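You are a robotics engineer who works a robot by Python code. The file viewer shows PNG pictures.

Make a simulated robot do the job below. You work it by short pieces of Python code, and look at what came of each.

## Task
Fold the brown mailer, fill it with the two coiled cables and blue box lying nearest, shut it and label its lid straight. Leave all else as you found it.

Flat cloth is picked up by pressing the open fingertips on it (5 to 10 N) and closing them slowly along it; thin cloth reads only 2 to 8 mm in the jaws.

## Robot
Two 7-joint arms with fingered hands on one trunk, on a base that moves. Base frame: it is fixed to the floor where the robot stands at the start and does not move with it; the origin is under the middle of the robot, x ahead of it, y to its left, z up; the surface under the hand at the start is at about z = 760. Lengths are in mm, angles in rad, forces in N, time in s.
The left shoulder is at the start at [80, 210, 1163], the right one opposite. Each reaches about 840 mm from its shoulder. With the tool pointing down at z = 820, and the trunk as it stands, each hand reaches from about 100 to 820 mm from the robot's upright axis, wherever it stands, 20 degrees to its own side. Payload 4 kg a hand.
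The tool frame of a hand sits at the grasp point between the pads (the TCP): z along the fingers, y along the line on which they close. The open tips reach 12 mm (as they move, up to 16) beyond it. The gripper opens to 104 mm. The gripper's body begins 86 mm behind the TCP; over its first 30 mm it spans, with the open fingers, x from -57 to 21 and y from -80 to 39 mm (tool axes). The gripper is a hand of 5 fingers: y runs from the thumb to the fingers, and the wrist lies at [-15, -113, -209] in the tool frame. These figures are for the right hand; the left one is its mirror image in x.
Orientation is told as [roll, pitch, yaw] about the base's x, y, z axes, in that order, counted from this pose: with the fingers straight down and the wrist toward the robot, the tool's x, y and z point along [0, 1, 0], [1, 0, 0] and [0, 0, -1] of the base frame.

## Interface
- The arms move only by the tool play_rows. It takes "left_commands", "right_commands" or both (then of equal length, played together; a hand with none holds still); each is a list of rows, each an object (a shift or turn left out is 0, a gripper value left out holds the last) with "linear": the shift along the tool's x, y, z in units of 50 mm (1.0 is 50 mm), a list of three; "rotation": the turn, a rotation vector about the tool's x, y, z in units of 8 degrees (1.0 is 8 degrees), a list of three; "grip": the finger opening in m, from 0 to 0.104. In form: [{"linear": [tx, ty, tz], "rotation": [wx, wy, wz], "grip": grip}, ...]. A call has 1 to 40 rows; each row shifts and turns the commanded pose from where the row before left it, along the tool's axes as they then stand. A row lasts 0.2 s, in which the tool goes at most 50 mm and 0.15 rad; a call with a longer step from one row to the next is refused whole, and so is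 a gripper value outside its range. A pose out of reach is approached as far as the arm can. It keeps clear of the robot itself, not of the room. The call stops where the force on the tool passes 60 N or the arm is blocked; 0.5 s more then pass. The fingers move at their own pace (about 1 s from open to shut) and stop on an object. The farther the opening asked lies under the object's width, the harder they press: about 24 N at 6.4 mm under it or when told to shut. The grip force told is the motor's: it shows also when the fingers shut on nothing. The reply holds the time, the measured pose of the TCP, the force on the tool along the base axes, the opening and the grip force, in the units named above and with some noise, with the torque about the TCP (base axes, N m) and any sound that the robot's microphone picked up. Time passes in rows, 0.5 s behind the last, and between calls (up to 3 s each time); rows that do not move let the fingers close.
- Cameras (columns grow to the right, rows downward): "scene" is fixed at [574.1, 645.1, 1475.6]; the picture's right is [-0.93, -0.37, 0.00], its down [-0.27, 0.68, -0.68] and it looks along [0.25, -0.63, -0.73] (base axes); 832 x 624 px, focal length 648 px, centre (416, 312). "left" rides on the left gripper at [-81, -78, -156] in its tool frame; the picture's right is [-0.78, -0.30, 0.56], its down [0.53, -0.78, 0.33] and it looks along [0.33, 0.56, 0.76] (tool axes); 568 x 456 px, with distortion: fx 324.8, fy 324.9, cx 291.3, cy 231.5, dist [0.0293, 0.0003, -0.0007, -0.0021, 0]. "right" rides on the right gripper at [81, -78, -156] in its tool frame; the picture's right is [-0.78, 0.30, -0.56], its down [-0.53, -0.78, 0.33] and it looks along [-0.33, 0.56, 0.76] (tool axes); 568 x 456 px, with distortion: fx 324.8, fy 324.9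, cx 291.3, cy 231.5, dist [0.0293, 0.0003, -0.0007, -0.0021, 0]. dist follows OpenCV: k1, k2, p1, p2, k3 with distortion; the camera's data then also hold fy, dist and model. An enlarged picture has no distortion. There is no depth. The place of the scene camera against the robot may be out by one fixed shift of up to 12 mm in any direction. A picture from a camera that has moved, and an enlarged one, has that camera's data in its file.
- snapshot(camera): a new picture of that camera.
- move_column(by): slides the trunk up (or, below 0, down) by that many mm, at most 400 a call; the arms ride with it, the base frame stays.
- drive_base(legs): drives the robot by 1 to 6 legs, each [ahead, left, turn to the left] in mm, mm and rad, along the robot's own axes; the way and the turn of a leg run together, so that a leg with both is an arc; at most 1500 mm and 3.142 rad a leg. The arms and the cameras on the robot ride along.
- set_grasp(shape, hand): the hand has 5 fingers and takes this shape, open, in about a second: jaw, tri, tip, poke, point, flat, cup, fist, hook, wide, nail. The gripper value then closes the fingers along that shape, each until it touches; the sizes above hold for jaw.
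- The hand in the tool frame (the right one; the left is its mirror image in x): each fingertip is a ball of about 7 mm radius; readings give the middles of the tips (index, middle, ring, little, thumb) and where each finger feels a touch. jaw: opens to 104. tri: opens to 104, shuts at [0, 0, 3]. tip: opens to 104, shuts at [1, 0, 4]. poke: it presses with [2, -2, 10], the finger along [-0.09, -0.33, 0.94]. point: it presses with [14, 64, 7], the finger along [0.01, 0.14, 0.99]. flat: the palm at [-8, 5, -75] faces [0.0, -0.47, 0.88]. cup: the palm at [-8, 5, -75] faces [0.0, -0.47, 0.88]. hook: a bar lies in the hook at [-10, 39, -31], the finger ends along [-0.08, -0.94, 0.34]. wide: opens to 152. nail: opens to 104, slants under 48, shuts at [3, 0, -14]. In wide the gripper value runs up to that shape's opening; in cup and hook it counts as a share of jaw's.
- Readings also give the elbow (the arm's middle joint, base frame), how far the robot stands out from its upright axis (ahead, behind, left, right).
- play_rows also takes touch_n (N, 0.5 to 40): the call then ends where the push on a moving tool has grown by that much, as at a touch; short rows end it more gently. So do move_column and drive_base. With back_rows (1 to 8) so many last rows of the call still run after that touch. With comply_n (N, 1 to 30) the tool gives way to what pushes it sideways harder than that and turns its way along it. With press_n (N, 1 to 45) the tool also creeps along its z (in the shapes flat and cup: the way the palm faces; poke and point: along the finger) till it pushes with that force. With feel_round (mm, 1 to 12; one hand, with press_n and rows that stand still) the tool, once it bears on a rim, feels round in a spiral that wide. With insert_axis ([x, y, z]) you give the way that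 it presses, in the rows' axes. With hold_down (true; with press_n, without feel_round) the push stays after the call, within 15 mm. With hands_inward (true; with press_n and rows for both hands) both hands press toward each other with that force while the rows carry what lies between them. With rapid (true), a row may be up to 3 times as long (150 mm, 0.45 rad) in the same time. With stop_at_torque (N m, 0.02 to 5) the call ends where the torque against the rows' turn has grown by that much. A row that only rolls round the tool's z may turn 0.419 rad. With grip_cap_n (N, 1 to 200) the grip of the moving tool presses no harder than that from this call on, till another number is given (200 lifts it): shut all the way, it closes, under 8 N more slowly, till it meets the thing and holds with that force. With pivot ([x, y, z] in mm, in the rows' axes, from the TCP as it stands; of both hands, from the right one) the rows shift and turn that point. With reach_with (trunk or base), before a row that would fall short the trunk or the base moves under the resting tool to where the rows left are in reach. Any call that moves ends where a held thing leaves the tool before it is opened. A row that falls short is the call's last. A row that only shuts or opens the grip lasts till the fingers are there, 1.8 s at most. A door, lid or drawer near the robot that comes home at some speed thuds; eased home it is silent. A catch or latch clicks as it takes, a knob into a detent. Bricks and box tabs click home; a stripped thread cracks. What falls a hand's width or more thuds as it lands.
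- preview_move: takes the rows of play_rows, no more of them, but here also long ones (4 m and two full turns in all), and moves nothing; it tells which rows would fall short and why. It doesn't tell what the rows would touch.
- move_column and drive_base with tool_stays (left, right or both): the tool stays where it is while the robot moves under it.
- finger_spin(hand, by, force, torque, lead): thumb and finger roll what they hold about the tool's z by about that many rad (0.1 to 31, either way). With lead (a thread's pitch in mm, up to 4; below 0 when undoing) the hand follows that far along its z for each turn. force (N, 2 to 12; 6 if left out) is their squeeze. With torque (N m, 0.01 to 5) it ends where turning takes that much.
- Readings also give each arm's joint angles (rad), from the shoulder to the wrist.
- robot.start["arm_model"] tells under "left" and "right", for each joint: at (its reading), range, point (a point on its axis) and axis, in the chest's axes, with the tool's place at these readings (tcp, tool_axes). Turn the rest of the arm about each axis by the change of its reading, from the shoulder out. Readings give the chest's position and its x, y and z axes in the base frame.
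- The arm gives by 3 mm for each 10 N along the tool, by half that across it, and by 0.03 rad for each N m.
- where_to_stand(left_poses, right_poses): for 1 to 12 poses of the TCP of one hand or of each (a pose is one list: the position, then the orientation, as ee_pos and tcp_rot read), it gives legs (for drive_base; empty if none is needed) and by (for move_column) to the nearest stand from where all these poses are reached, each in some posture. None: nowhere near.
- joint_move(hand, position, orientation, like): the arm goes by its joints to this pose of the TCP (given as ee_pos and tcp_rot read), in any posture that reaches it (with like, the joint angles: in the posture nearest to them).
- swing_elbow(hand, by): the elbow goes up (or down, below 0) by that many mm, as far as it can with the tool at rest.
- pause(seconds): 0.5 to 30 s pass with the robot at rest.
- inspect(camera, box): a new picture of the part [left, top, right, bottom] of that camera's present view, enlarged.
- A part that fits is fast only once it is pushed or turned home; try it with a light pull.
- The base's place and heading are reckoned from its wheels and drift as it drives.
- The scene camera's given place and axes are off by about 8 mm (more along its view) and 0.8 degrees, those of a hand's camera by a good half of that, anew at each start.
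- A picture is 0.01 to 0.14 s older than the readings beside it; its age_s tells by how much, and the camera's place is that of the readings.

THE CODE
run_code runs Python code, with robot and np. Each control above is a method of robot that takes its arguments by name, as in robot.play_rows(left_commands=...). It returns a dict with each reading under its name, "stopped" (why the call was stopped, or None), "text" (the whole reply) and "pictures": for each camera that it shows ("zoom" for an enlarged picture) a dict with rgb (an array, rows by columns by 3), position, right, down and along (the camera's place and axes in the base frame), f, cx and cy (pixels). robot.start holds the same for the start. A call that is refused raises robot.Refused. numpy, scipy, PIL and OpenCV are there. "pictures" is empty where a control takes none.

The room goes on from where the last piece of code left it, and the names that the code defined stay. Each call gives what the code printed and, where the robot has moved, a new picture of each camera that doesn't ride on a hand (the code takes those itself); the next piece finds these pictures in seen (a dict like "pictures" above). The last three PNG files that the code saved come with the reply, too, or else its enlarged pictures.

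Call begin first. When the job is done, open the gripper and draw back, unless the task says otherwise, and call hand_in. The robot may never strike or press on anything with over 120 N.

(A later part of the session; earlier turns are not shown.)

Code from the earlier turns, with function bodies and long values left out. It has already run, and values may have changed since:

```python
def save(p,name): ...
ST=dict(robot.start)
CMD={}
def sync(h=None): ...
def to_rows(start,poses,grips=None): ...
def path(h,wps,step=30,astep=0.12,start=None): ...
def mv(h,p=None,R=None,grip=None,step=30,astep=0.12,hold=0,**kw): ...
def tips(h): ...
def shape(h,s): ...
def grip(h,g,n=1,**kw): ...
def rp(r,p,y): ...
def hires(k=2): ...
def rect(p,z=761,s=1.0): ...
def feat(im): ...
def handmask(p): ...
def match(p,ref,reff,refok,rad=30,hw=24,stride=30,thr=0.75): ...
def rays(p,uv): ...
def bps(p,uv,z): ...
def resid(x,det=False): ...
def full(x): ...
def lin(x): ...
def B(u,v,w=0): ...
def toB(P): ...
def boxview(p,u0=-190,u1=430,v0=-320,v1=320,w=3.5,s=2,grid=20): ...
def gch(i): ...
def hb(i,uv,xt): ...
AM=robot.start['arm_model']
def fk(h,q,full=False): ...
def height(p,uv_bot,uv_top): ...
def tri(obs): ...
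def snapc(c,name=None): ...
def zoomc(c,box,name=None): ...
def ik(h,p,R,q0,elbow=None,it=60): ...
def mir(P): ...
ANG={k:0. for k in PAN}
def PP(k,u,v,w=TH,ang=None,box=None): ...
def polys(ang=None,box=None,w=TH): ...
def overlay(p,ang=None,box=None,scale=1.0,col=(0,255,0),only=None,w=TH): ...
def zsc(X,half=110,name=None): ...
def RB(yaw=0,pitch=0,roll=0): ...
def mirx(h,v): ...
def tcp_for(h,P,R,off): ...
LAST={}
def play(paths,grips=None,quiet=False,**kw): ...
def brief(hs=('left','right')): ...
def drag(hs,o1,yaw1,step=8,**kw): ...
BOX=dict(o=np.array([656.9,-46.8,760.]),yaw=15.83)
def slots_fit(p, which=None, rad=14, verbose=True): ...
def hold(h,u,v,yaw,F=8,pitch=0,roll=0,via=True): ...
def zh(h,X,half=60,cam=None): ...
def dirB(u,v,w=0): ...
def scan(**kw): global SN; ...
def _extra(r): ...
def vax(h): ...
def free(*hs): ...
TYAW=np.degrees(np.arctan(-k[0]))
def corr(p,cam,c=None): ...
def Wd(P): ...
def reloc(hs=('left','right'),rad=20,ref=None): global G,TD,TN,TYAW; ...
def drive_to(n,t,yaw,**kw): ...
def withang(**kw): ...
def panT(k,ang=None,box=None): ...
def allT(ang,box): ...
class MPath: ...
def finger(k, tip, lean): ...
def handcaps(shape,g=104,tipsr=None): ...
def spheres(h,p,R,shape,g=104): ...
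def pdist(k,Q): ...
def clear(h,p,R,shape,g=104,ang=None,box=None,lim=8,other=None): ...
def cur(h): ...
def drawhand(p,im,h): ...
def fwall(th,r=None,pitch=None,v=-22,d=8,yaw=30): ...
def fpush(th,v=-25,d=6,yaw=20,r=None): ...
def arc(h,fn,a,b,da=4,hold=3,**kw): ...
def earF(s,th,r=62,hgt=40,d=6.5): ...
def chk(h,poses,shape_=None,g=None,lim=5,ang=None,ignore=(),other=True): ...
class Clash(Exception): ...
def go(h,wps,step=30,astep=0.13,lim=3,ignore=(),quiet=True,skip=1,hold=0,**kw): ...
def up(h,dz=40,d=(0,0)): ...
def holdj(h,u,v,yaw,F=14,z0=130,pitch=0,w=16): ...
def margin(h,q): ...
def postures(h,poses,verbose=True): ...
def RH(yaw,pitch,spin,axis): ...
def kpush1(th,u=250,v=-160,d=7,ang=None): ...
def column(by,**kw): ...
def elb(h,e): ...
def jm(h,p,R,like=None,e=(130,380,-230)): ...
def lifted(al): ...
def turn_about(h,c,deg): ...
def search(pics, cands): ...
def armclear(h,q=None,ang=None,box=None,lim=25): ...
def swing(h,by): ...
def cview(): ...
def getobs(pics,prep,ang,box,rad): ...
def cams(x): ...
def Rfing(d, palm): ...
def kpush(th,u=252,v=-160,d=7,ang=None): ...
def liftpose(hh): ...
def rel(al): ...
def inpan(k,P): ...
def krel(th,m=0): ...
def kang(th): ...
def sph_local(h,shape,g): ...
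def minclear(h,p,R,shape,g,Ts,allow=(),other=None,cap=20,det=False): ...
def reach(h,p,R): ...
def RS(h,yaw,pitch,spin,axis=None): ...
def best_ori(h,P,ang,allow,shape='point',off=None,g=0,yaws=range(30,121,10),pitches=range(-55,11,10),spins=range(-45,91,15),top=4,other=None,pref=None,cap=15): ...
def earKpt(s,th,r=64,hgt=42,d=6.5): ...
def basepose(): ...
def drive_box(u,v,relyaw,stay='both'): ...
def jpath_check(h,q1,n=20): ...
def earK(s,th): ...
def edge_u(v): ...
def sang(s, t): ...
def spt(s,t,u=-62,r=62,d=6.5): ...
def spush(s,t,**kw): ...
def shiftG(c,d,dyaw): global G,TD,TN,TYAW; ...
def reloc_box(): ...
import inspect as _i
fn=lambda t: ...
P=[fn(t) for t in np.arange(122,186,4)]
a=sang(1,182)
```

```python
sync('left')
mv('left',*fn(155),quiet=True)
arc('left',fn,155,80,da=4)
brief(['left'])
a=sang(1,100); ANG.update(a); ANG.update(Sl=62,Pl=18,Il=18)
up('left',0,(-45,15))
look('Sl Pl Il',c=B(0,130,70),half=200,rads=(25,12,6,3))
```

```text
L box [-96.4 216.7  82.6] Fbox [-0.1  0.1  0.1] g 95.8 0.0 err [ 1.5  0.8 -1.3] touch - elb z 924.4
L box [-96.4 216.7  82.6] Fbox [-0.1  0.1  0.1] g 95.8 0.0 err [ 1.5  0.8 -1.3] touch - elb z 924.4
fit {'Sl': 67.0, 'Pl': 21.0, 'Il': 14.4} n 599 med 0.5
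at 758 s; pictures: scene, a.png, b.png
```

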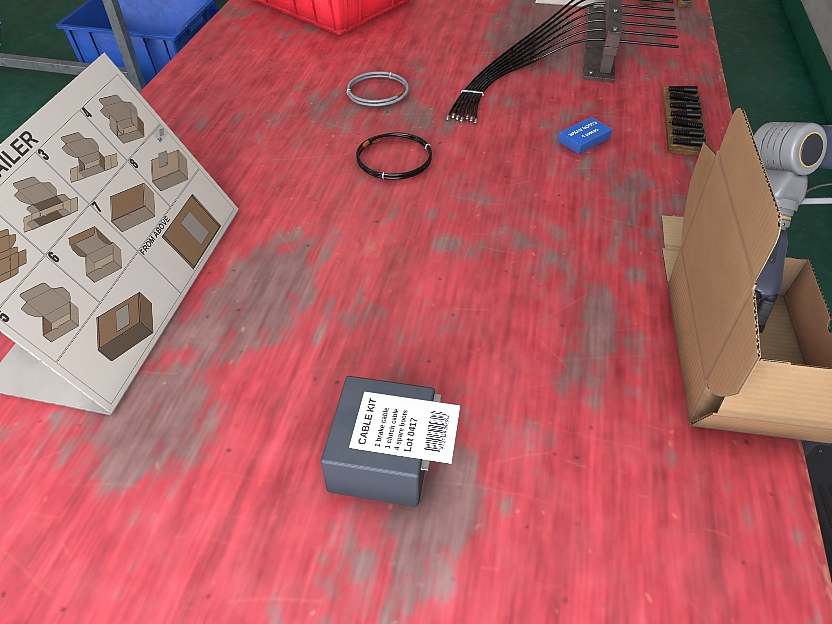

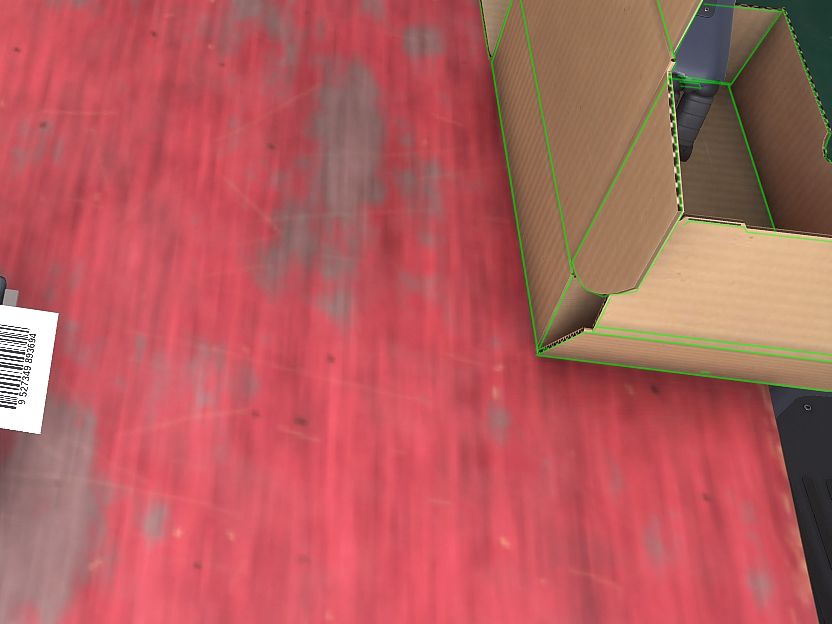

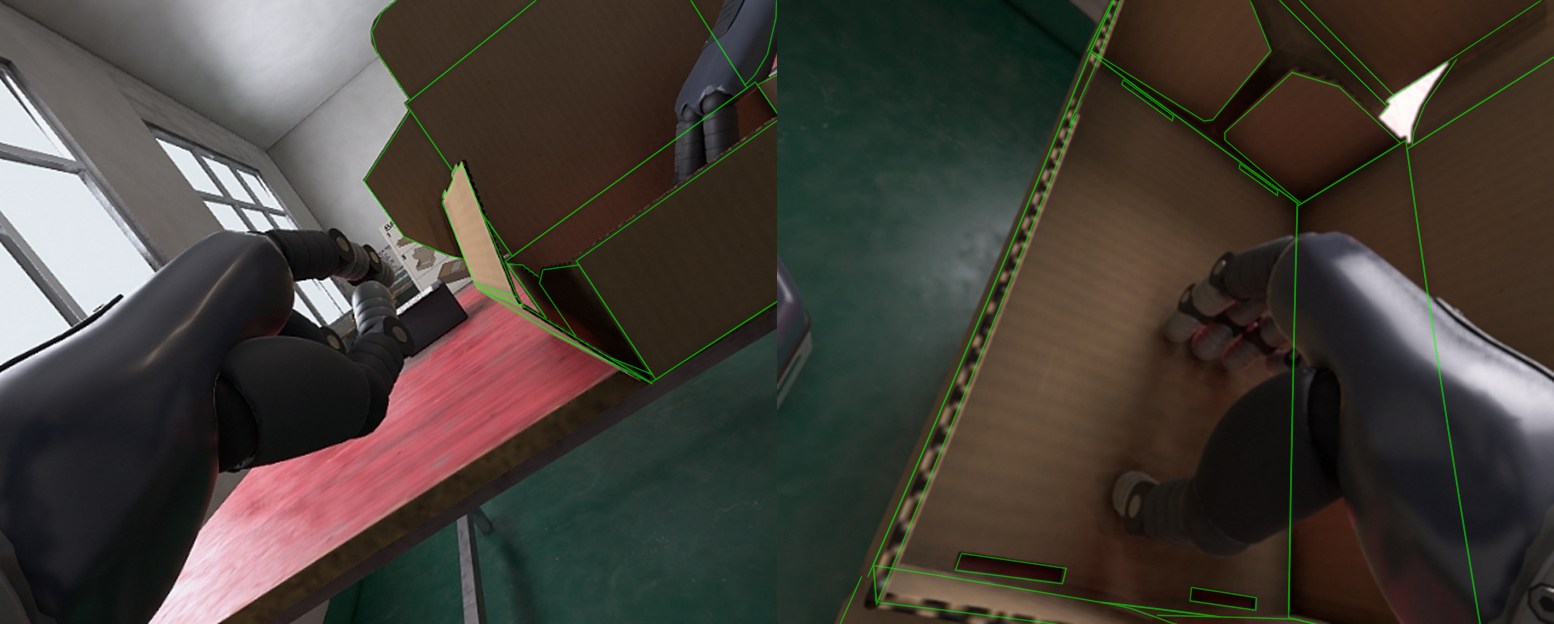

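```python
def sang2(s,t):
    n='l' if s>0 else 'r'; S=np.interp(t,[90,102,122,300],[62,67,90,90]); return withang(**{'S'+n:S,'P'+n:(t-S)/2,'I'+n:(t-S)/2})
def roll(s,t,u0=-10,yaw=90):
    h='left' if s>0 else 'right'; n='l' if s>0 else 'r'; a=sang2(s,t)
    r=np.interp(t,[100,180,225,270],[56,56,52,46])
    Fp=toB(PP('I'+n,0,s*(212.5+r),-7,a)); F2=np.array([s*Fp[1],Fp[2]])
    if t<=180:
        pit=np.interp(t,[100,140,180],[-42,-36,-26]); g=np.interp(t,[100,140,180],[104,104,68])
    else:
        T2=np.array([138.5,np.interp(t,[180,200,225,250,270],[54,50,43,36,32])]); d=F2-T2; g=np.linalg.norm(d)-15; pit=-np.degrees(np.arctan2(d[1],-d[0]))
    R=RB(-s*yaw,pit); P=B(u0,s*F2[0],F2[1]); p=P-R@np.array([0,g/2+7,3.5])
    return p,R,g,a,pit
for t in [92,102,120,140,160,180,190,200,215,230,245,260,270]:
    p,R,g,a,pit=roll(1,t)
    print(t,toB(p).round(0),round(g),round(pit),round(reach('left',p,R)),clear('left',p,R,'jaw',g,ang=a,lim=5,other=cur('right')))
PS=postures('left',[roll(1,t)[:2] for t in [92,120,160,200,240,270]])
```

```text
92 [-10. 218.  97.] 104 -42 520 {'mD-Il': 0, 'iD-Il': 0, 'rD-Il': 3}
102 [-10. 202. 100.] 104 -42 512 {'mD-Il': 0, 'iD-Il': 0, 'rD-Il': 3}
120 [-10. 157. 105.] 104 -39 487 {'mD-Il': 0, 'iD-Il': 0, 'rD-Il': 4}
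140 [-10. 137.  97.] 104 -36 478 {'mD-Il': 0, 'iD-Il': 0, 'rD-Il': 4}
160 [-10. 119.  90.] 86 -31 466 {'mD-Il': 0, 'iD-Il': 0, 'rD-Il': 4}
180 [-10. 105.  78.] 68 -26 459 {'mD-Il': 0, 'iD-Il': 0, 'tD-EFl': 1, 'rD-Il': 3, 'tD-Sl': 4}
190 [-10. 104.  71.] 63 -23 457 {'tD-EFl': -2, 'tD-Sl': 0, 'mD-Il': 0, 'iD-Il': 0, 'rD-Il': 3, 'tP-EFl': 5}
200 [-10. 104.  65.] 59 -18 451 {'tD-EFl': -2, 'tD-Sl': 0, 'mD-Il': 0, 'iD-Il': 0, 'tP-EFl': 3, 'rD-Il': 3}
215 [-10. 106.  56.] 52 -12 446 {'tD-EFl': -2, 'mD-Il': -1, 'iD-Il': -1, 'tD-Sl': 0, 'tP-EFl': 2, 'rD-Il': 2, 'tP-Sl': 4}
230 [-10. 110.  49.] 42 -7 443 {'tD-EFl': -2, 'mD-Il': -1, 'iD-Il': -1, 'tD-Sl': 0, 'tP-EFl': 2, 'rD-Il': 2, 'tP-Sl': 4}
245 [-10. 115.  42.] 31 -4 442 {'tD-EFl': -2, 'mD-Il': -1, 'iD-Il': -1, 'tD-Sl': 0, 'rD-Il': 1, 'tP-EFl': 2, 'tP-Sl': 4, 'lD-Il': 4}
260 [-10. 121.  38.] 19 -3 443 {'tD-EFl': -2, 'mD-Il': -1, 'iD-Il': -1, 'tD-Sl': 0, 'lD-Il': 0, 'rD-Il': 0, 'tP-EFl': 4}
270 [-10. 125.  37.] 11 -5 445 {'lD-Il': -4, 'tD-EFl': -2, 'rD-Il': -1, 'lM-Il': -1, 'lD-EKl': 0, 'tD-Sl': 0, 'iD-Il': 0, 'mD-Il': 0, 'lM-EKl': 2, 'lM-Pl': 2, 'iM-Il': 2, 'mM-Il': 2, 'rM-Il': 2, 'rD-EKl': 3, 'lD-Sl': 3, 'lD-Pl': 4, 'mD-EKl': 5}
0.43 [ 0.97  1.07 -1.51  0.92 -0.64  1.57  1.32] 0.1 [ 209.  438. -144.] 1002
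0.37 [ 0.97  1.06 -1.49  0.92  2.48 -1.58 -1.82] 0.1 [ 208.  437. -147.] 999
0.35 [ 0.92  1.32 -2.01  0.92 -0.11  1.48  1.08] 0.1 [240. 454. -66.] 1081
0.3 [ 0.92  0.91 -1.14  0.92 -0.98  1.69  1.43] 0.2 [ 202.  405. -191.] 947
0.29 [ 0.92  0.9  -1.12  0.92  2.15 -1.7  -1.7 ] 0.2 [ 202.  404. -193.] 945
0.22 [ 0.86  0.82 -0.9   0.92 -1.16  1.78  1.48] 0.1 [ 204.  381. -212.] 922
at 758 s; pictures: none, as the robot has not moved
```

```python
p,R,g,a,pit=roll(1,92)
pre=p+dirB(-20,70,60)
print(ST['left_joint angles'])
for o in postures('left',[(pre,R)]+[roll(1,t)[:2] for t in [92,160,240,270]],verbose=False)[:5]:
    print(round(o[0],2),o[1],o[3],jpath_check('left',o[1]))
```

```text
[1.412, -0.672, -0.136, 2.065, 1.421, -1.555, -1.745]
0.35 [ 1.06  1.42 -1.94  0.92 -0.14  1.65  1.16] [206. 479. -37.] ({}, np.float64(47.360577140256964), array([-145.,  233.,   47.]), array([157., 421., 245.]))
0.25 [ 1.09  1.16 -1.4   0.92 -0.65  1.75  1.41] [ 187.  461. -123.] ({'iD-table': (37, 4)}, np.float64(9.22703842497117), array([-145.,  233.,    9.]), array([122., 523., 283.]))
0.24 [ 1.09  1.15 -1.38  0.92  2.47 -1.76 -1.72] [ 187.  460. -126.] ({'iD-Il': (39, 12)}, np.float64(83.11610241855715), array([-145.,  196.,   83.]), array([-30., 288., 157.]))
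0.15 [ 1.04  1.03 -1.12  0.92 -0.89  1.84  1.51] [ 189.  438. -161.] ({'iD-table': (16, 4), 'iM-table': (26, 4), 'tD-table': (33, 5)}, np.float64(-8.861139399720514), array([-145.,  233.,   -9.]), array([103., 560., 288.]))
0.14 [ 1.04  1.03 -1.1   0.92  2.24 -1.85 -1.63] [ 189.  437. -163.] ({'iD-Il': (33, 8)}, np.float64(83.11610241855715), array([-145.,  215.,   83.]), array([-30., 288., 157.]))
at 758 s; pictures: none, as the robot has not moved
```

```python
go('left',[(B(-160,320,150),None)])
q=np.array([1.09,1.15,-1.38,0.92,2.47,-1.76,-1.72])
print(jpath_check('left',q))
jm('left',pre,R,like=q)
shape('left','jaw'); grip('left',104,quiet=True,grip_cap_n=200)
print(tips('left'))
look('Sl Pl Il',c=B(0,130,70),half=200)
```

```text
({}, np.float64(149.29738687229542), array([-162.,  238.,  149.]), array([-29., 321., 193.]))
L box [-30.8 288.2 157.2] Fbox [ 0.4  0.1 -0.5] g 95.8 0.0 err [-0.9  0.4  0. ] touch - elb z 1010.0
  q [1.096, 1.11, -1.318, 0.949, 2.414, -1.775, -1.688]
[[276.83 171.3  955.22]
 [293.81 173.43 953.71]
 [309.55 178.98 956.21]
 [320.47 196.78 967.69]
 [260.33 259.2  876.68]]
fit {'Sl': 67.5, 'Pl': 23.6, 'Il': 12.8} n 671 med 0.5
at 765 s; pictures: scene, a.png, b.png
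```

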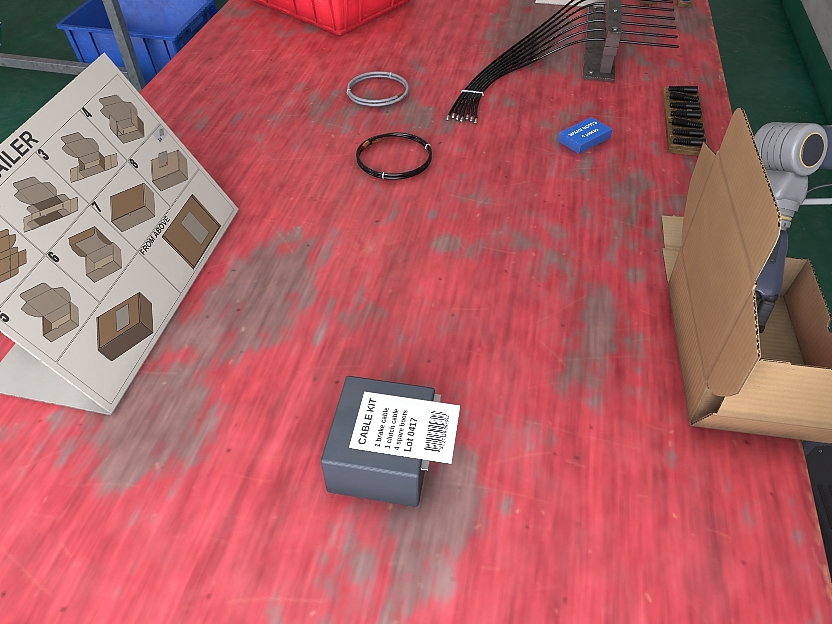

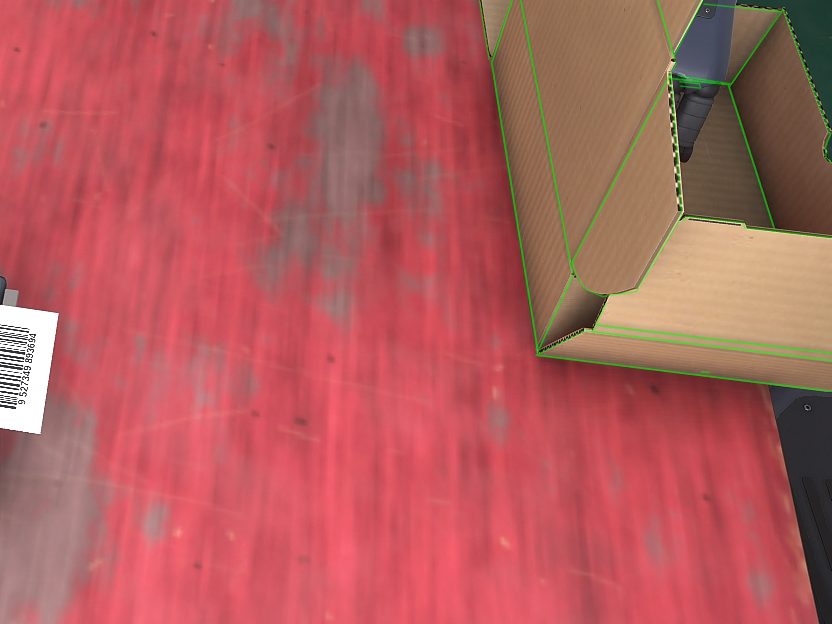

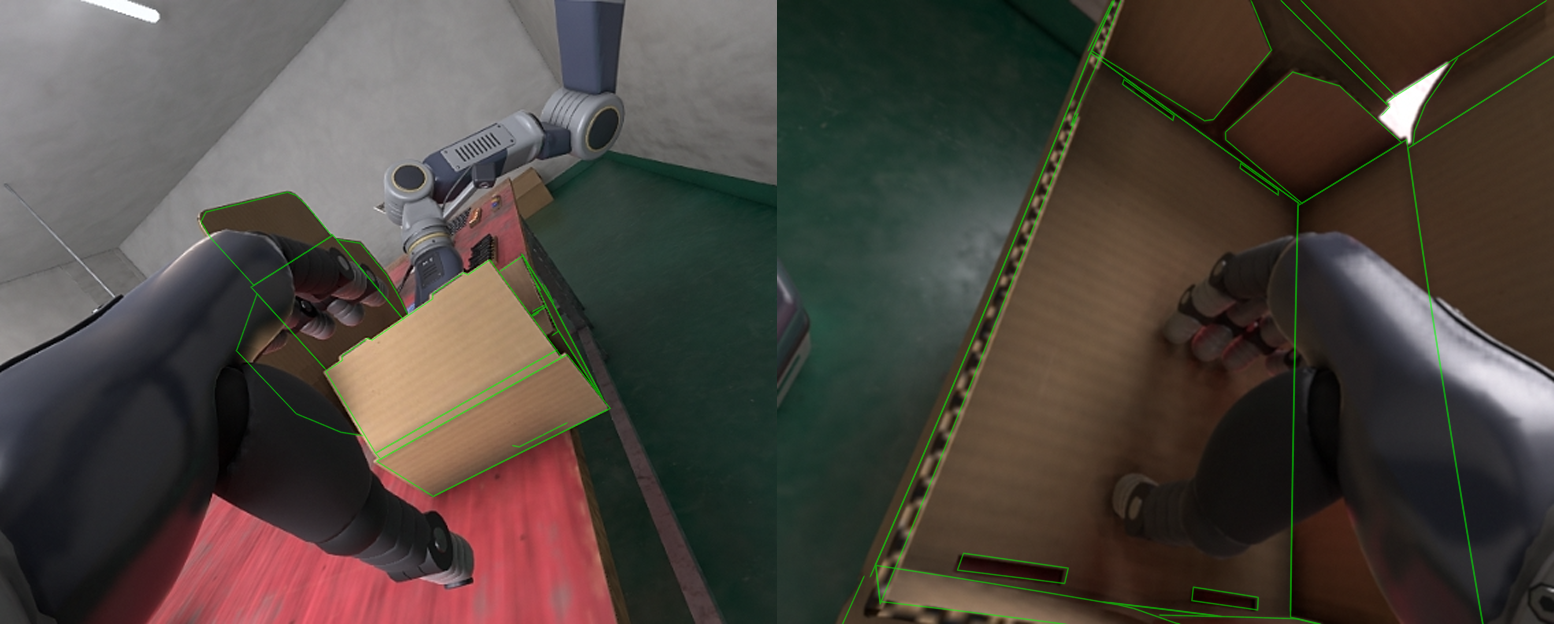

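```python
def rollarc(s,a,b,da=3,hold=3,**kw):
    h='left' if s>0 else 'right'; P=[];Gs=[]
    for t in np.linspace(a,b,max(2,int(abs(b-a)/da)+1))[1:]:
        p,R,g,_,_=roll(s,t); P.append((p,R)); Gs.append(float(np.clip(g,0,104)))
    return play({h:P+[P[-1]]*hold},{h:Gs},**kw)
p,R,g,a,pit=roll(1,90)
go('left',[(p+dirB(0,15,0),R),(p,R)],ignore=('D-Il',))
rollarc(1,90,140)
rollarc(1,140,176)
ANG.update(sang2(1,176))
look('Sl Il',c=B(0,100,60),half=180,rads=(12,6,3))
```

```text
L box [ -8.8 136.5  97.3] Fbox [-0.1  0.9  0.5] g 95.4 0.1 err [ 1.3 -0.3  0.6] touch m elb z 974.2
L box [ -9.4 107.6  81.8] Fbox [-0.1  0.8  2.3] g 73.2 0.0 err [0.5 0.2 0.8] touch m elb z 989.1
fit {'Sl': 92.6, 'Il': 37.5} n 639 med 1.0
at 776 s; pictures: scene, a.png, b.png
```

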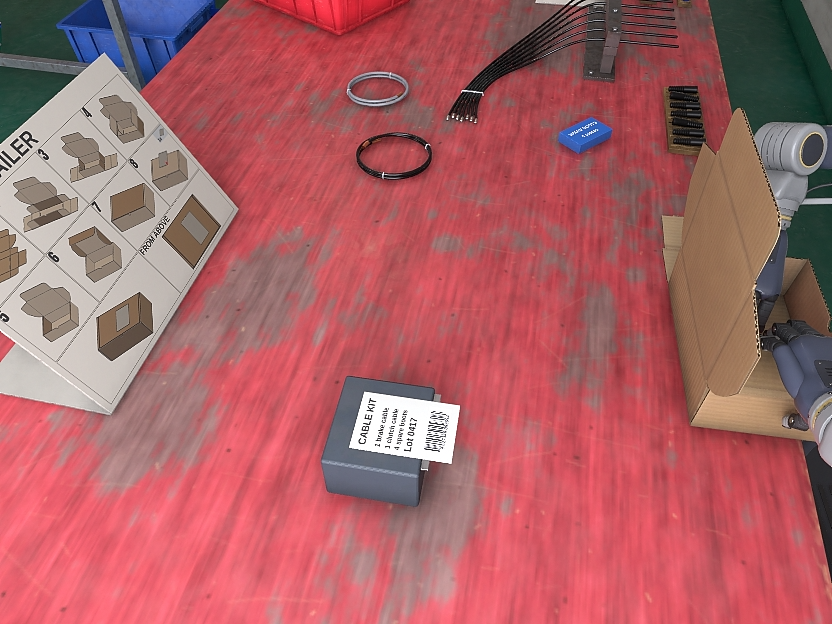

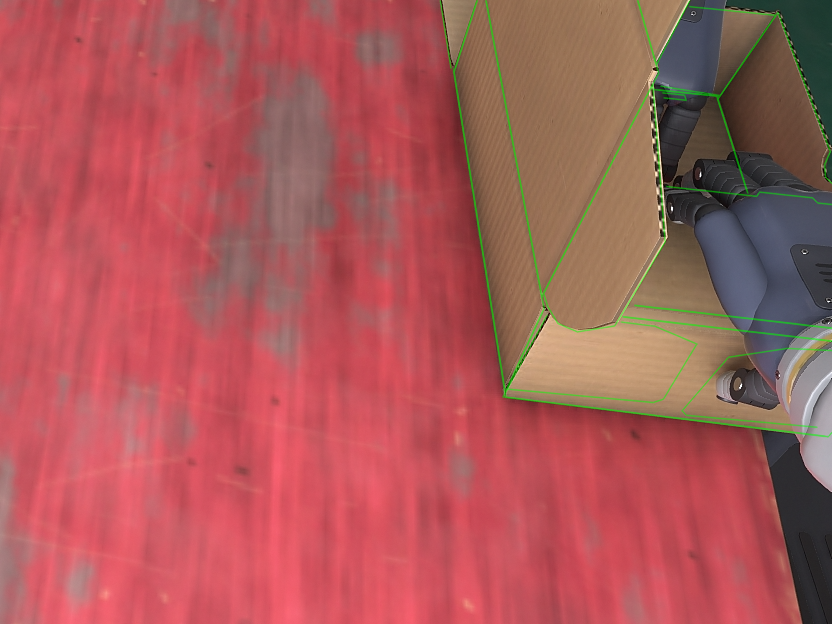

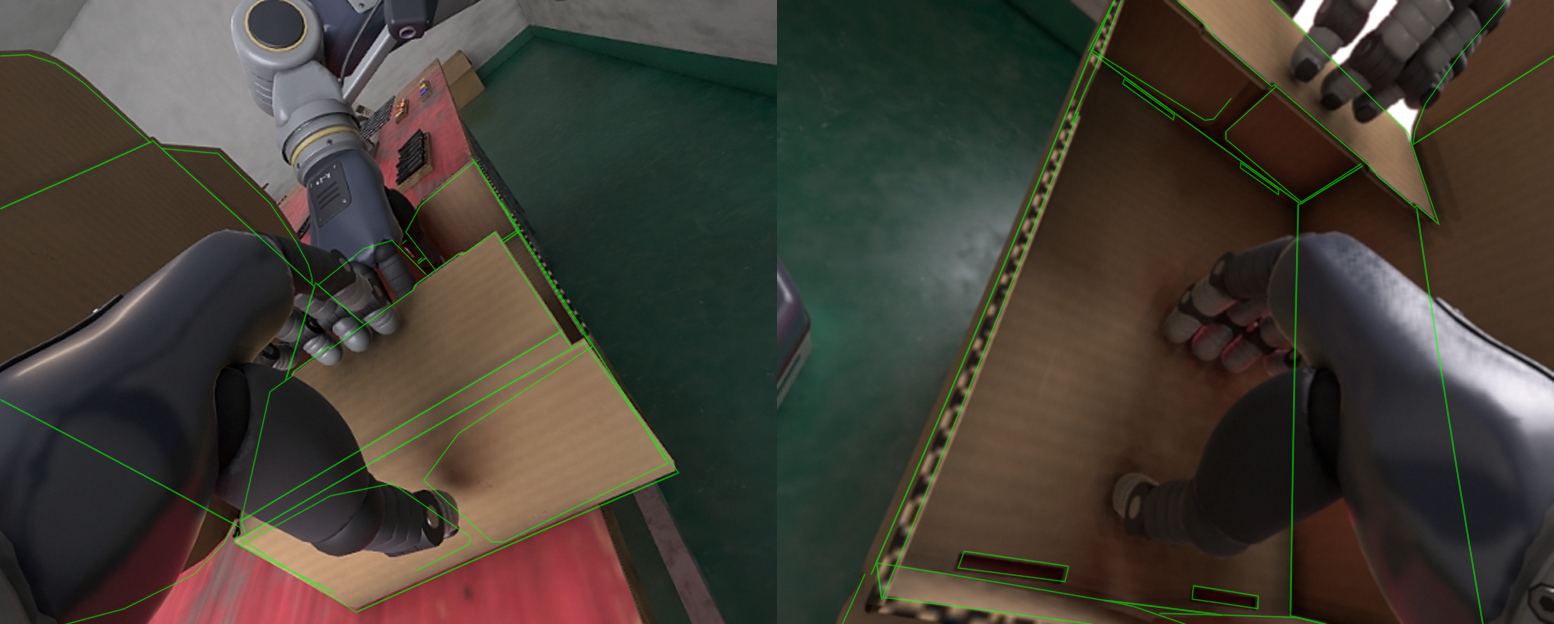

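```python
rollarc(1,176,205)
rollarc(1,205,235)
ANG.update(sang2(1,235))
look('Sl Il',c=B(0,100,60),half=180,rads=(12,6,3))
print(toB(tips('left')).round(1) if False else [toB(t).round(0) for t in tips('left')])
```

```text
L box [-10.  105.5  63.8] Fbox [-0.1  1.8  3. ] g 52.2 0.0 err [-0.3  0.9  1.7] touch mt elb z 1012.6
L box [ -9.1 110.9  48.8] Fbox [0.1 2.6 4.6] g 36.0 1.9 err [ 1.  -0.6  2.4] touch imt elb z 1042.6
fit {'Sl': 91.1, 'Il': 72.8} n 655 med 1.0
[array([-14.,  86.,  48.]), array([ 2., 85., 49.]), array([18., 87., 50.]), array([34., 89., 63.]), array([ -9., 135.,  43.])]
at 782 s; pictures: scene, a.png, b.png
```

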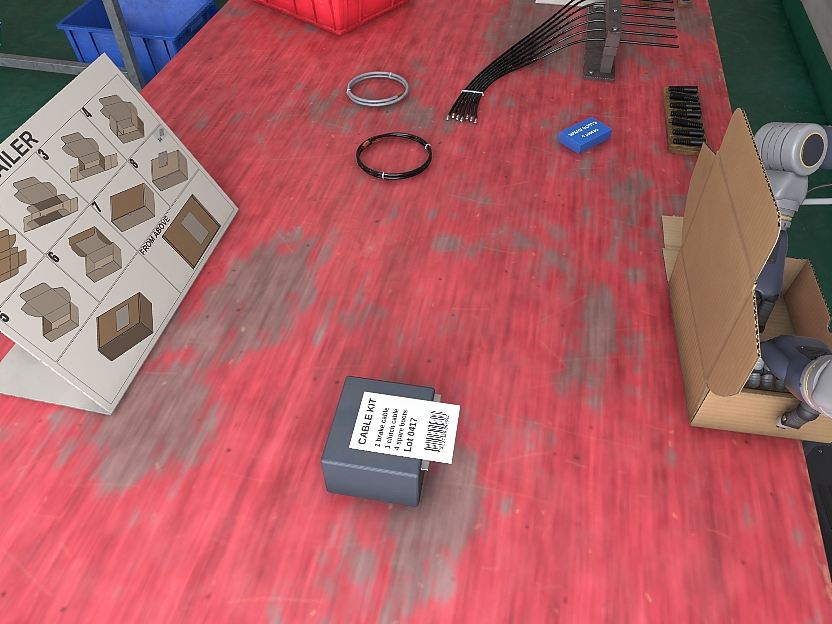

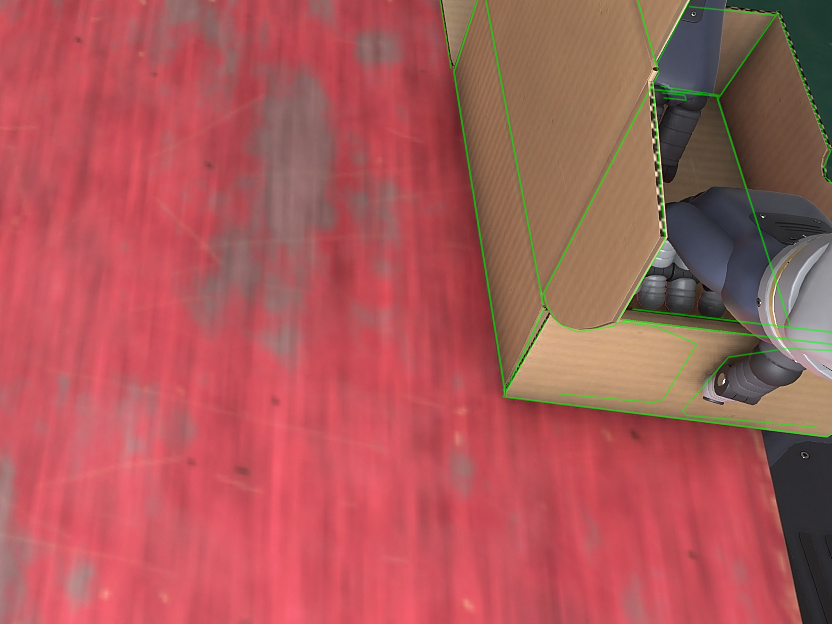

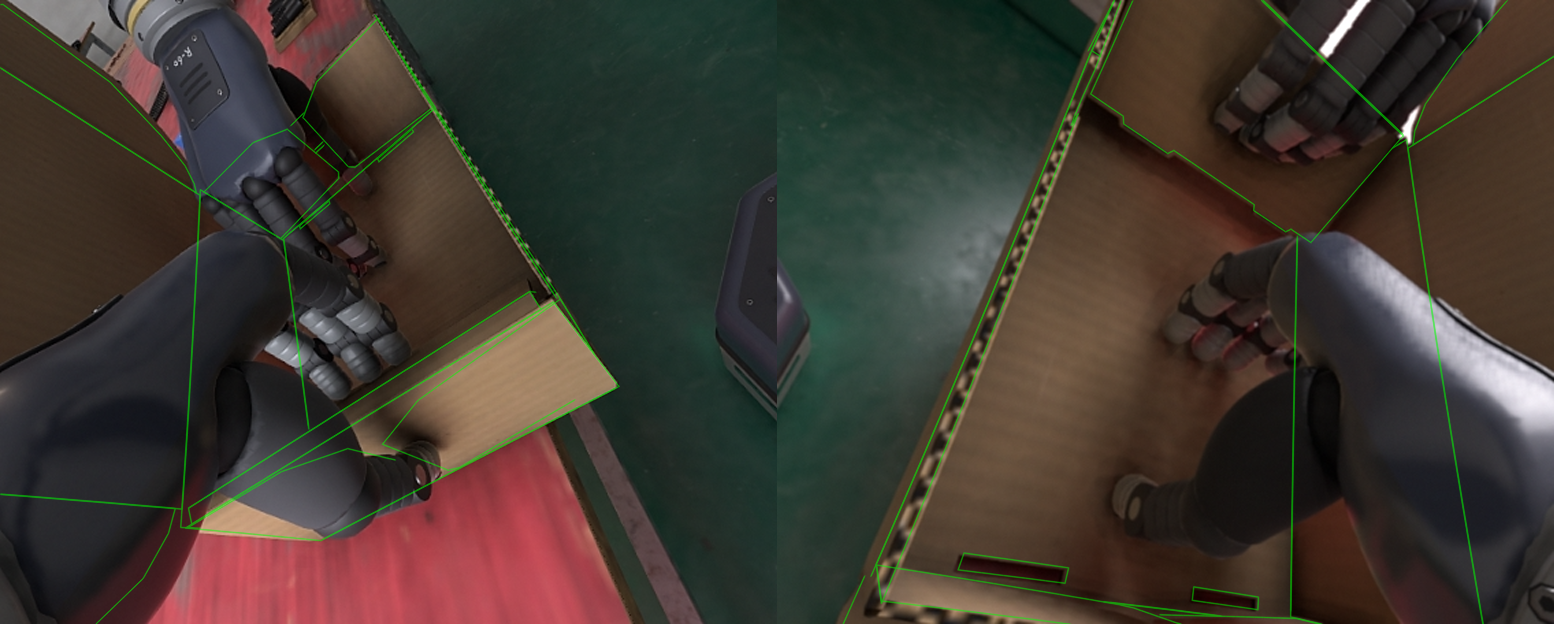

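```python
r=rollarc(1,235,253,da=3)
r=rollarc(1,253,270,da=3)
print(r['text'][-400:])
ANG.update(sang2(1,268))
look('Sl Il',c=B(0,100,60),half=180,rads=(8,4,3))
print([toB(t).round(0) for t in tips('left')])
```

```text
L box [ -9.1 118.2  40.9] Fbox [-0.1  3.4  4.4] g 24.1 1.9 err [0.9 0.1 1. ] touch irt elb z 1044.4
L box [ -9.2 121.3  39.7] Fbox [ 1.3 -3.7  6.6] g 19.7 24.6 err [ 1.7 -3.6  3.1] touch imrt elb z 1039.2
72, -1.101, 1.471, 1.094, -1.346, -0.878]
right_elbow: [201.8, -433.3, 905.3]
left joints allow a turn about the tool's z of: [2.094, -0.698]
trunk travel left (down, up): [-523.0, 317.0]
robot x, y, heading: [-93.5, -172.6, 0.278]
stands out: [543.0, 270.0, 493.0, 406.0]
chest position: [-94.1, -172.5, 1146.6]
chest axes: [[0.9618, 0.2738, -0.001], [-0.2738, 0.9618, 0.0001], [0.001, 0.0001, 1.0]]
fit {'Sl': 90.7, 'Il': 72.0} n 607 med 0.99
[array([-17., 104.,  37.]), array([  2., 103.,  38.]), array([ 19., 104.,  41.]), array([ 33., 107.,  52.]), array([-10., 136.,  37.])]
at 786 s; pictures: scene, a.png, b.png
```

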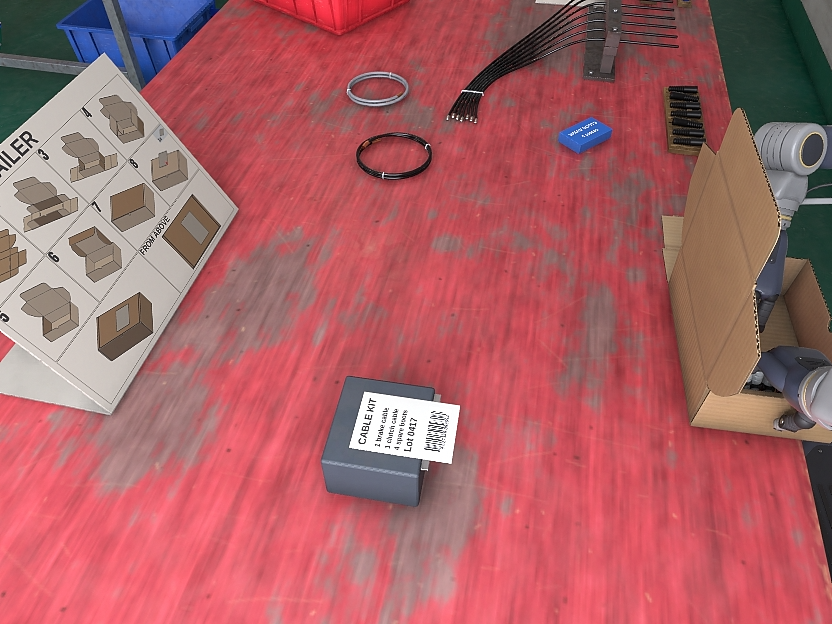

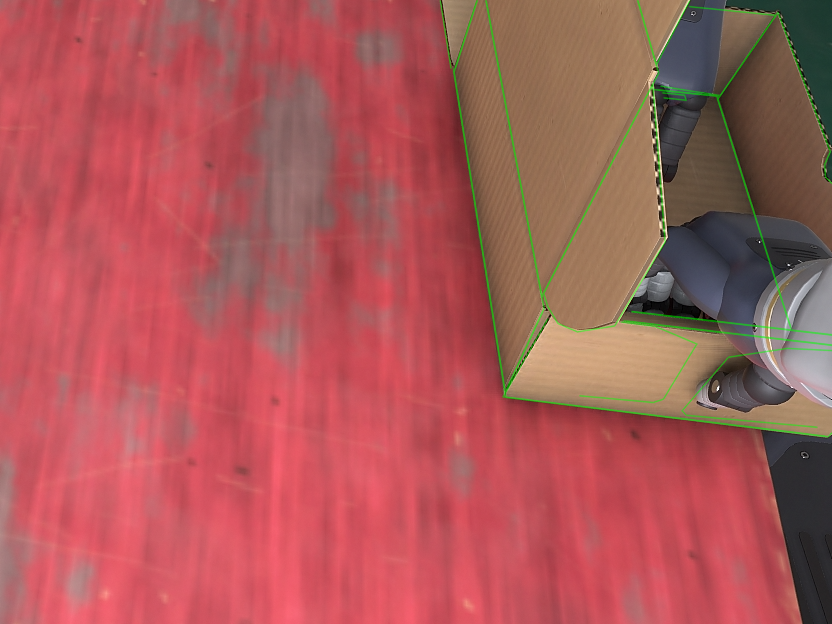

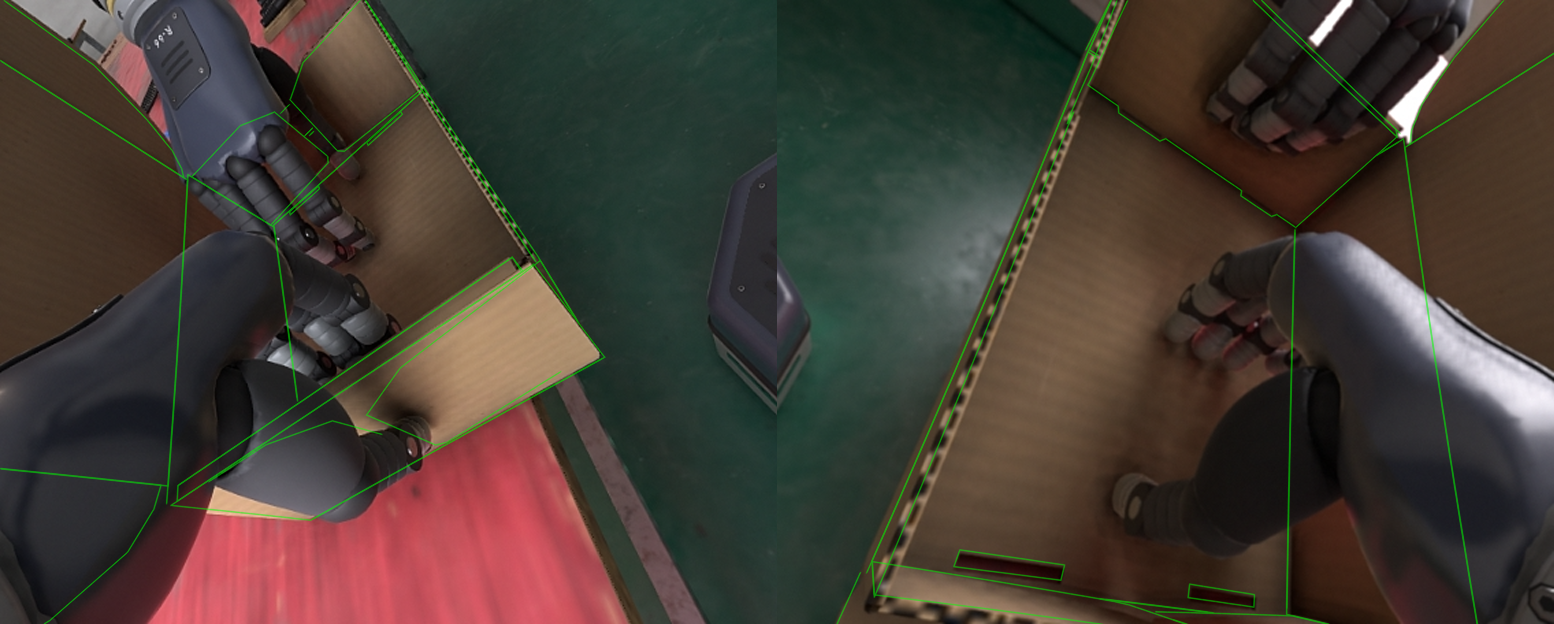

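```python
z=zh('right',B(0,105,5),half=120)
from PIL import Image
im=z['rgb'].astype(float); im=np.clip((im/255)**0.6*255*1.1,0,255).astype(np.uint8)
Image.fromarray(im).save('a.png')
z2=zh('left',B(-75,122,76),half=50); save(z2,'b.png')
print({k:round(v,1) for k,v in ANG.items() if k in('Sl','Pl','Il')})
```

```text
{'Sl': np.float64(90.7), 'Pl': np.float64(89.0), 'Il': np.float64(72.0)}
at 786 s; pictures: a.png, b.png
```

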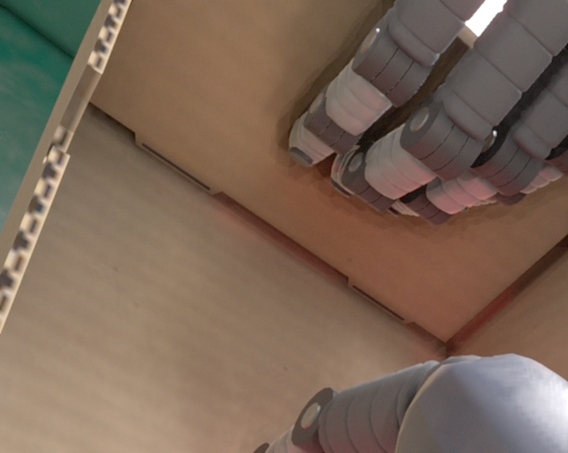

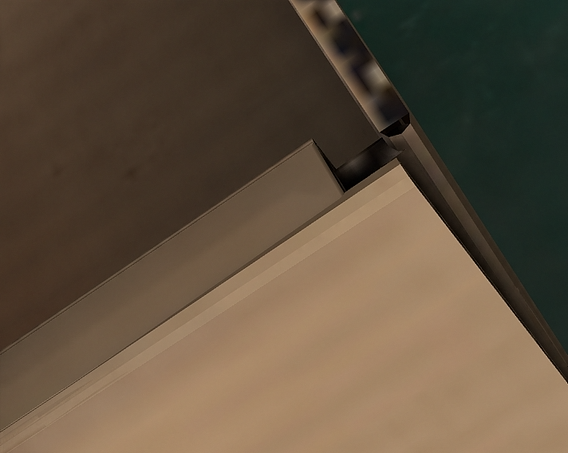

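```python
p,R=CMD['left']
for dz in (2,4,6):
    r=play({'left':[(p+dirB(0,0,dz),R)]*4},{'left':[0]*4})
    print([toB(t).round(0) for t in tips('left')][1::3], r['text'][:0])
    if ST['left_grip_width']<12: break
z=zh('right',B(0,105,5),half=120)
def bright(z,name,gm=0.6): 
    im=z['rgb'].astype(float); im=np.clip((im/255)**gm*255*1.1,0,255).astype(np.uint8); Image.fromarray(im).save(name)
bright(z,'a.png'); brief(['right'])
```

```text
L box [-10.9 122.4  40.7] Fbox [ 2.4 -4.5  3.2] g 20.0 23.9 err [-0.2 -3.   2.1] touch imrt elb z 1038.0
[array([ -0., 104.,  39.]), array([-11., 136.,  37.])] 
L box [-11.3 122.6  41. ] Fbox [ 1.  -5.1  0.1] g 20.1 24.2 err [-0.6 -2.8  0.4] touch imrt elb z 1038.0
[array([ -0., 105.,  39.]), array([-11., 136.,  38.])] 
L box [-11.4 121.2  40.4] Fbox [ 0.5 -4.6  0.1] g 19.8 23.5 err [-0.4 -4.2 -2.2] touch imrt elb z 1038.0
[array([ -0., 104.,  38.]), array([-11., 135.,  37.])] 
R box [ -3.8 -54.4  14.8] Fbox [-1.   1.  13.7] g 60.0 0.6 err [0.3 0.4 0.5] touch imt elb z 907.8
at 789 s; pictures: scene, a.png
```

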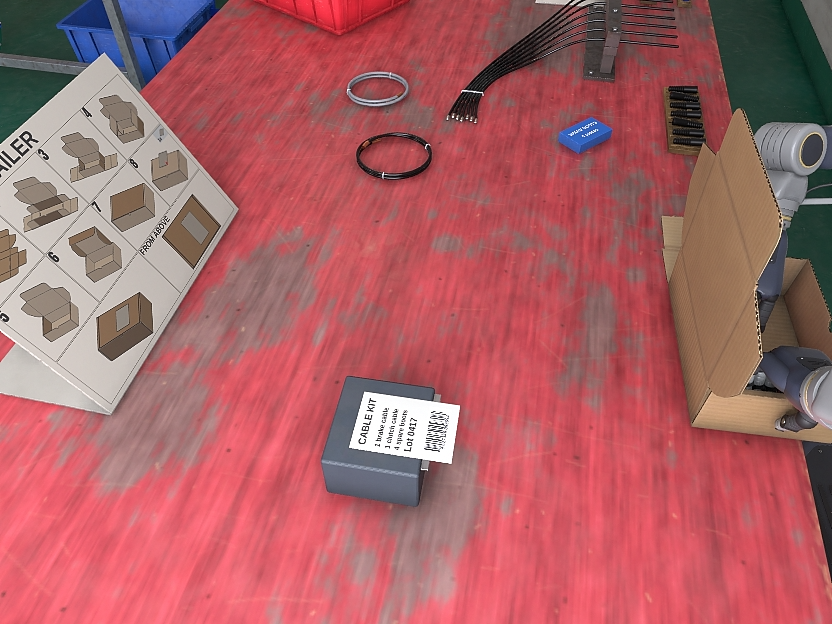

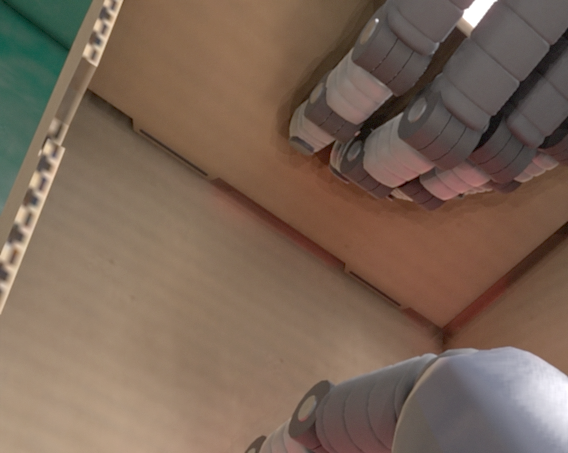

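```python
print(LAST['left_touch']); print(LAST['text'][:900])
z=zh('right',B(-45,103,3),half=45); bright(z,'a.png')
z=zh('right',B(55,103,3),half=45); bright(z,'b.png')
```

```text
[[-4.5, 12.1, 5.3], [11.4, 11.3, 4.1], [26.7, 12.6, 1.0], None, [-0.8, -8.9, 2.4]]
clock: 788.5
left_ee_pos: [330.5, 58.8, 800.4]
left_tcp_rot: [-0.005, -0.078, -1.338]
left_force: [1.3, -3.8, -0.3]
left_mean force: [1.59, -4.36, 0.08]
left_ft_torque: [-0.06, 0.03, -0.07]
left_grip_width: 19.8
left_grip_force: 23.5
left_shape: jaw
left_fingertips: [[-4.9, 16.1, 3.7], [11.4, 17.1, 3.4], [26.5, 16.1, 0.3], [42.7, 15.2, -11.2], [0.1, -13.6, 2.2]]
left_touch: [[-4.5, 12.1, 5.3], [11.4, 11.3, 4.1], [26.7, 12.6, 1.0], -, [-0.8, -8.9, 2.4]]
left_joint angles: [0.792, 1.194, -1.653, 1.372, 1.894, -1.086, -1.216]
left_elbow: [41.6, 307.3, 1038.0]
right_ee_pos: [379.9, -109.9, 774.8]
right_tcp_rot: [-0.003, -0.004, 1.64]
right_force: [-0.6, 0.8, 12.2]
right_mean force: [-1.21, 0.73, 13.75]
right_still pressing with: 14
right_ft_torque: [-0.11, 0.05, 0.06]
right_grip_width: 60.0
right_grip_force: 0.6
right_shape: jaw
right_fingertips: [[7.8, 38.2, 3.7], [-10.4, 37.7, 2.9], [-27.0
at 792 s; pictures: a.png, b.png
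```

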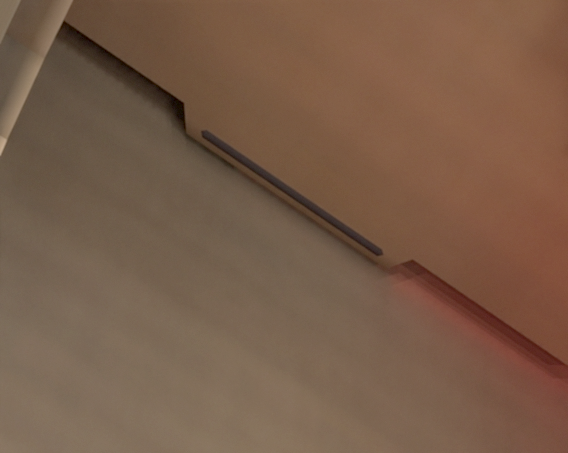

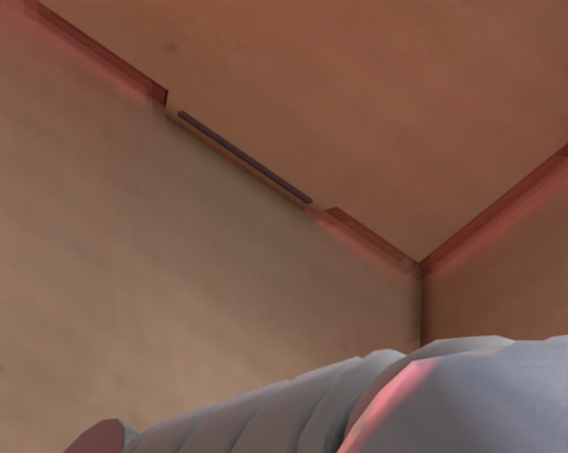

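```python
R=RB(-90,0)
mv('left',B(-10,119,40),None,grip=28,hold=3)
mv('left',B(-10,117,24),R,grip=30,step=3,hold=3)
print([toB(t).round(0) for t in tips('left')])
r=play({'left':path('left',[(B(-10,120,23),R)],1)+[(B(-10,120,23),R)]*4},{'left':[0]})
print([toB(t).round(0) for t in tips('left')])
z=zh('right',B(0,105,5),half=120); bright(z,'a.png')
```

```text
L box [-10.  118.2  40.8] Fbox [-0.   0.7  0. ] g 28.5 0.0 err [ 0.2 -0.8  0.8] touch - elb z 1033.5
L box [ -9.6 116.1  23.5] Fbox [ 0.4 -0.3 -0.2] g 30.3 0.0 err [ 0.6 -0.8 -0.5] touch - elb z 1045.2
[array([-16.,  94.,  19.]), array([ 1., 94., 20.]), array([18., 93., 24.]), array([32., 92., 35.]), array([-10., 140.,  21.])]
  extra: {'heard': 'click, click'}
L box [ -8.8 120.9  22.9] Fbox [1.7 1.6 0.3] g 6.6 24.2 err [ 0.9  1.2 -0.1] touch imrlt elb z 1044.9
[array([-17., 115.,  20.]), array([  2., 114.,  19.]), array([ 20., 114.,  23.]), array([ 35., 114.,  35.]), array([-10., 133.,  21.])]
at 798 s; pictures: scene, a.png
```

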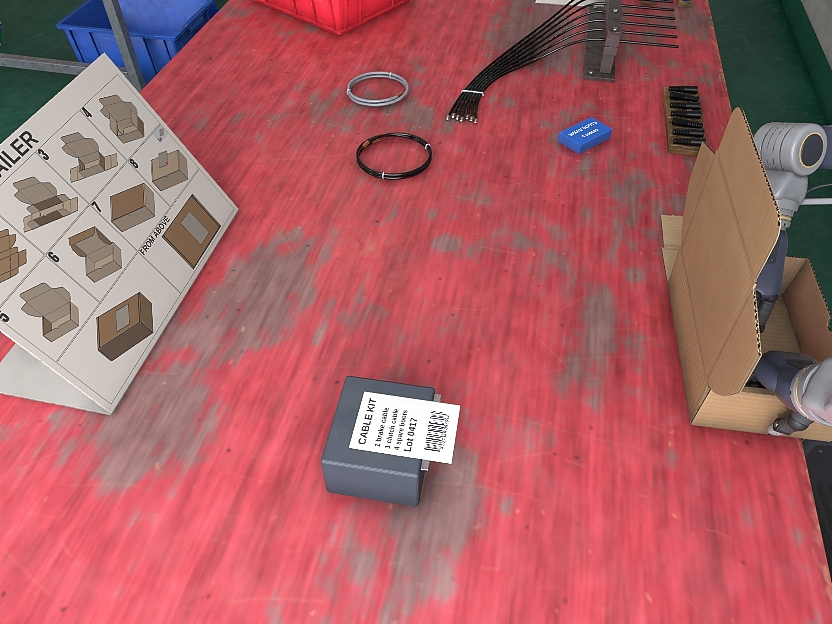

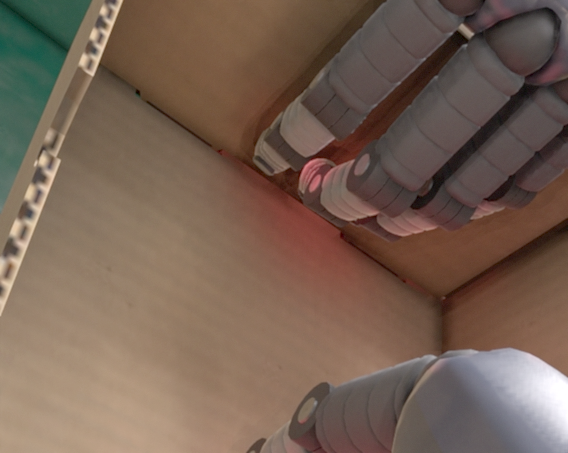

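```python
ANG.update(Sl=90,Pl=90,Il=90,EFl=90,EKl=90)
sync('right'); up('right',130)
look('x y yaw F K lid',save_=False)
print([round(edge_u(v),1) for v in (260,0,-260)],BOX['yaw'],TYAW)
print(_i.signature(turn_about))
```

```text
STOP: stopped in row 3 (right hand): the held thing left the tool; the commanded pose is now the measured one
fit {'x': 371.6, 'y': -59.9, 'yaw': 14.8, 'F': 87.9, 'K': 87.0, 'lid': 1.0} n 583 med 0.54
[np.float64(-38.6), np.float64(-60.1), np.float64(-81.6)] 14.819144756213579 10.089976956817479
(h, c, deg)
at 800 s; pictures: scene, 922_zoom.png
```

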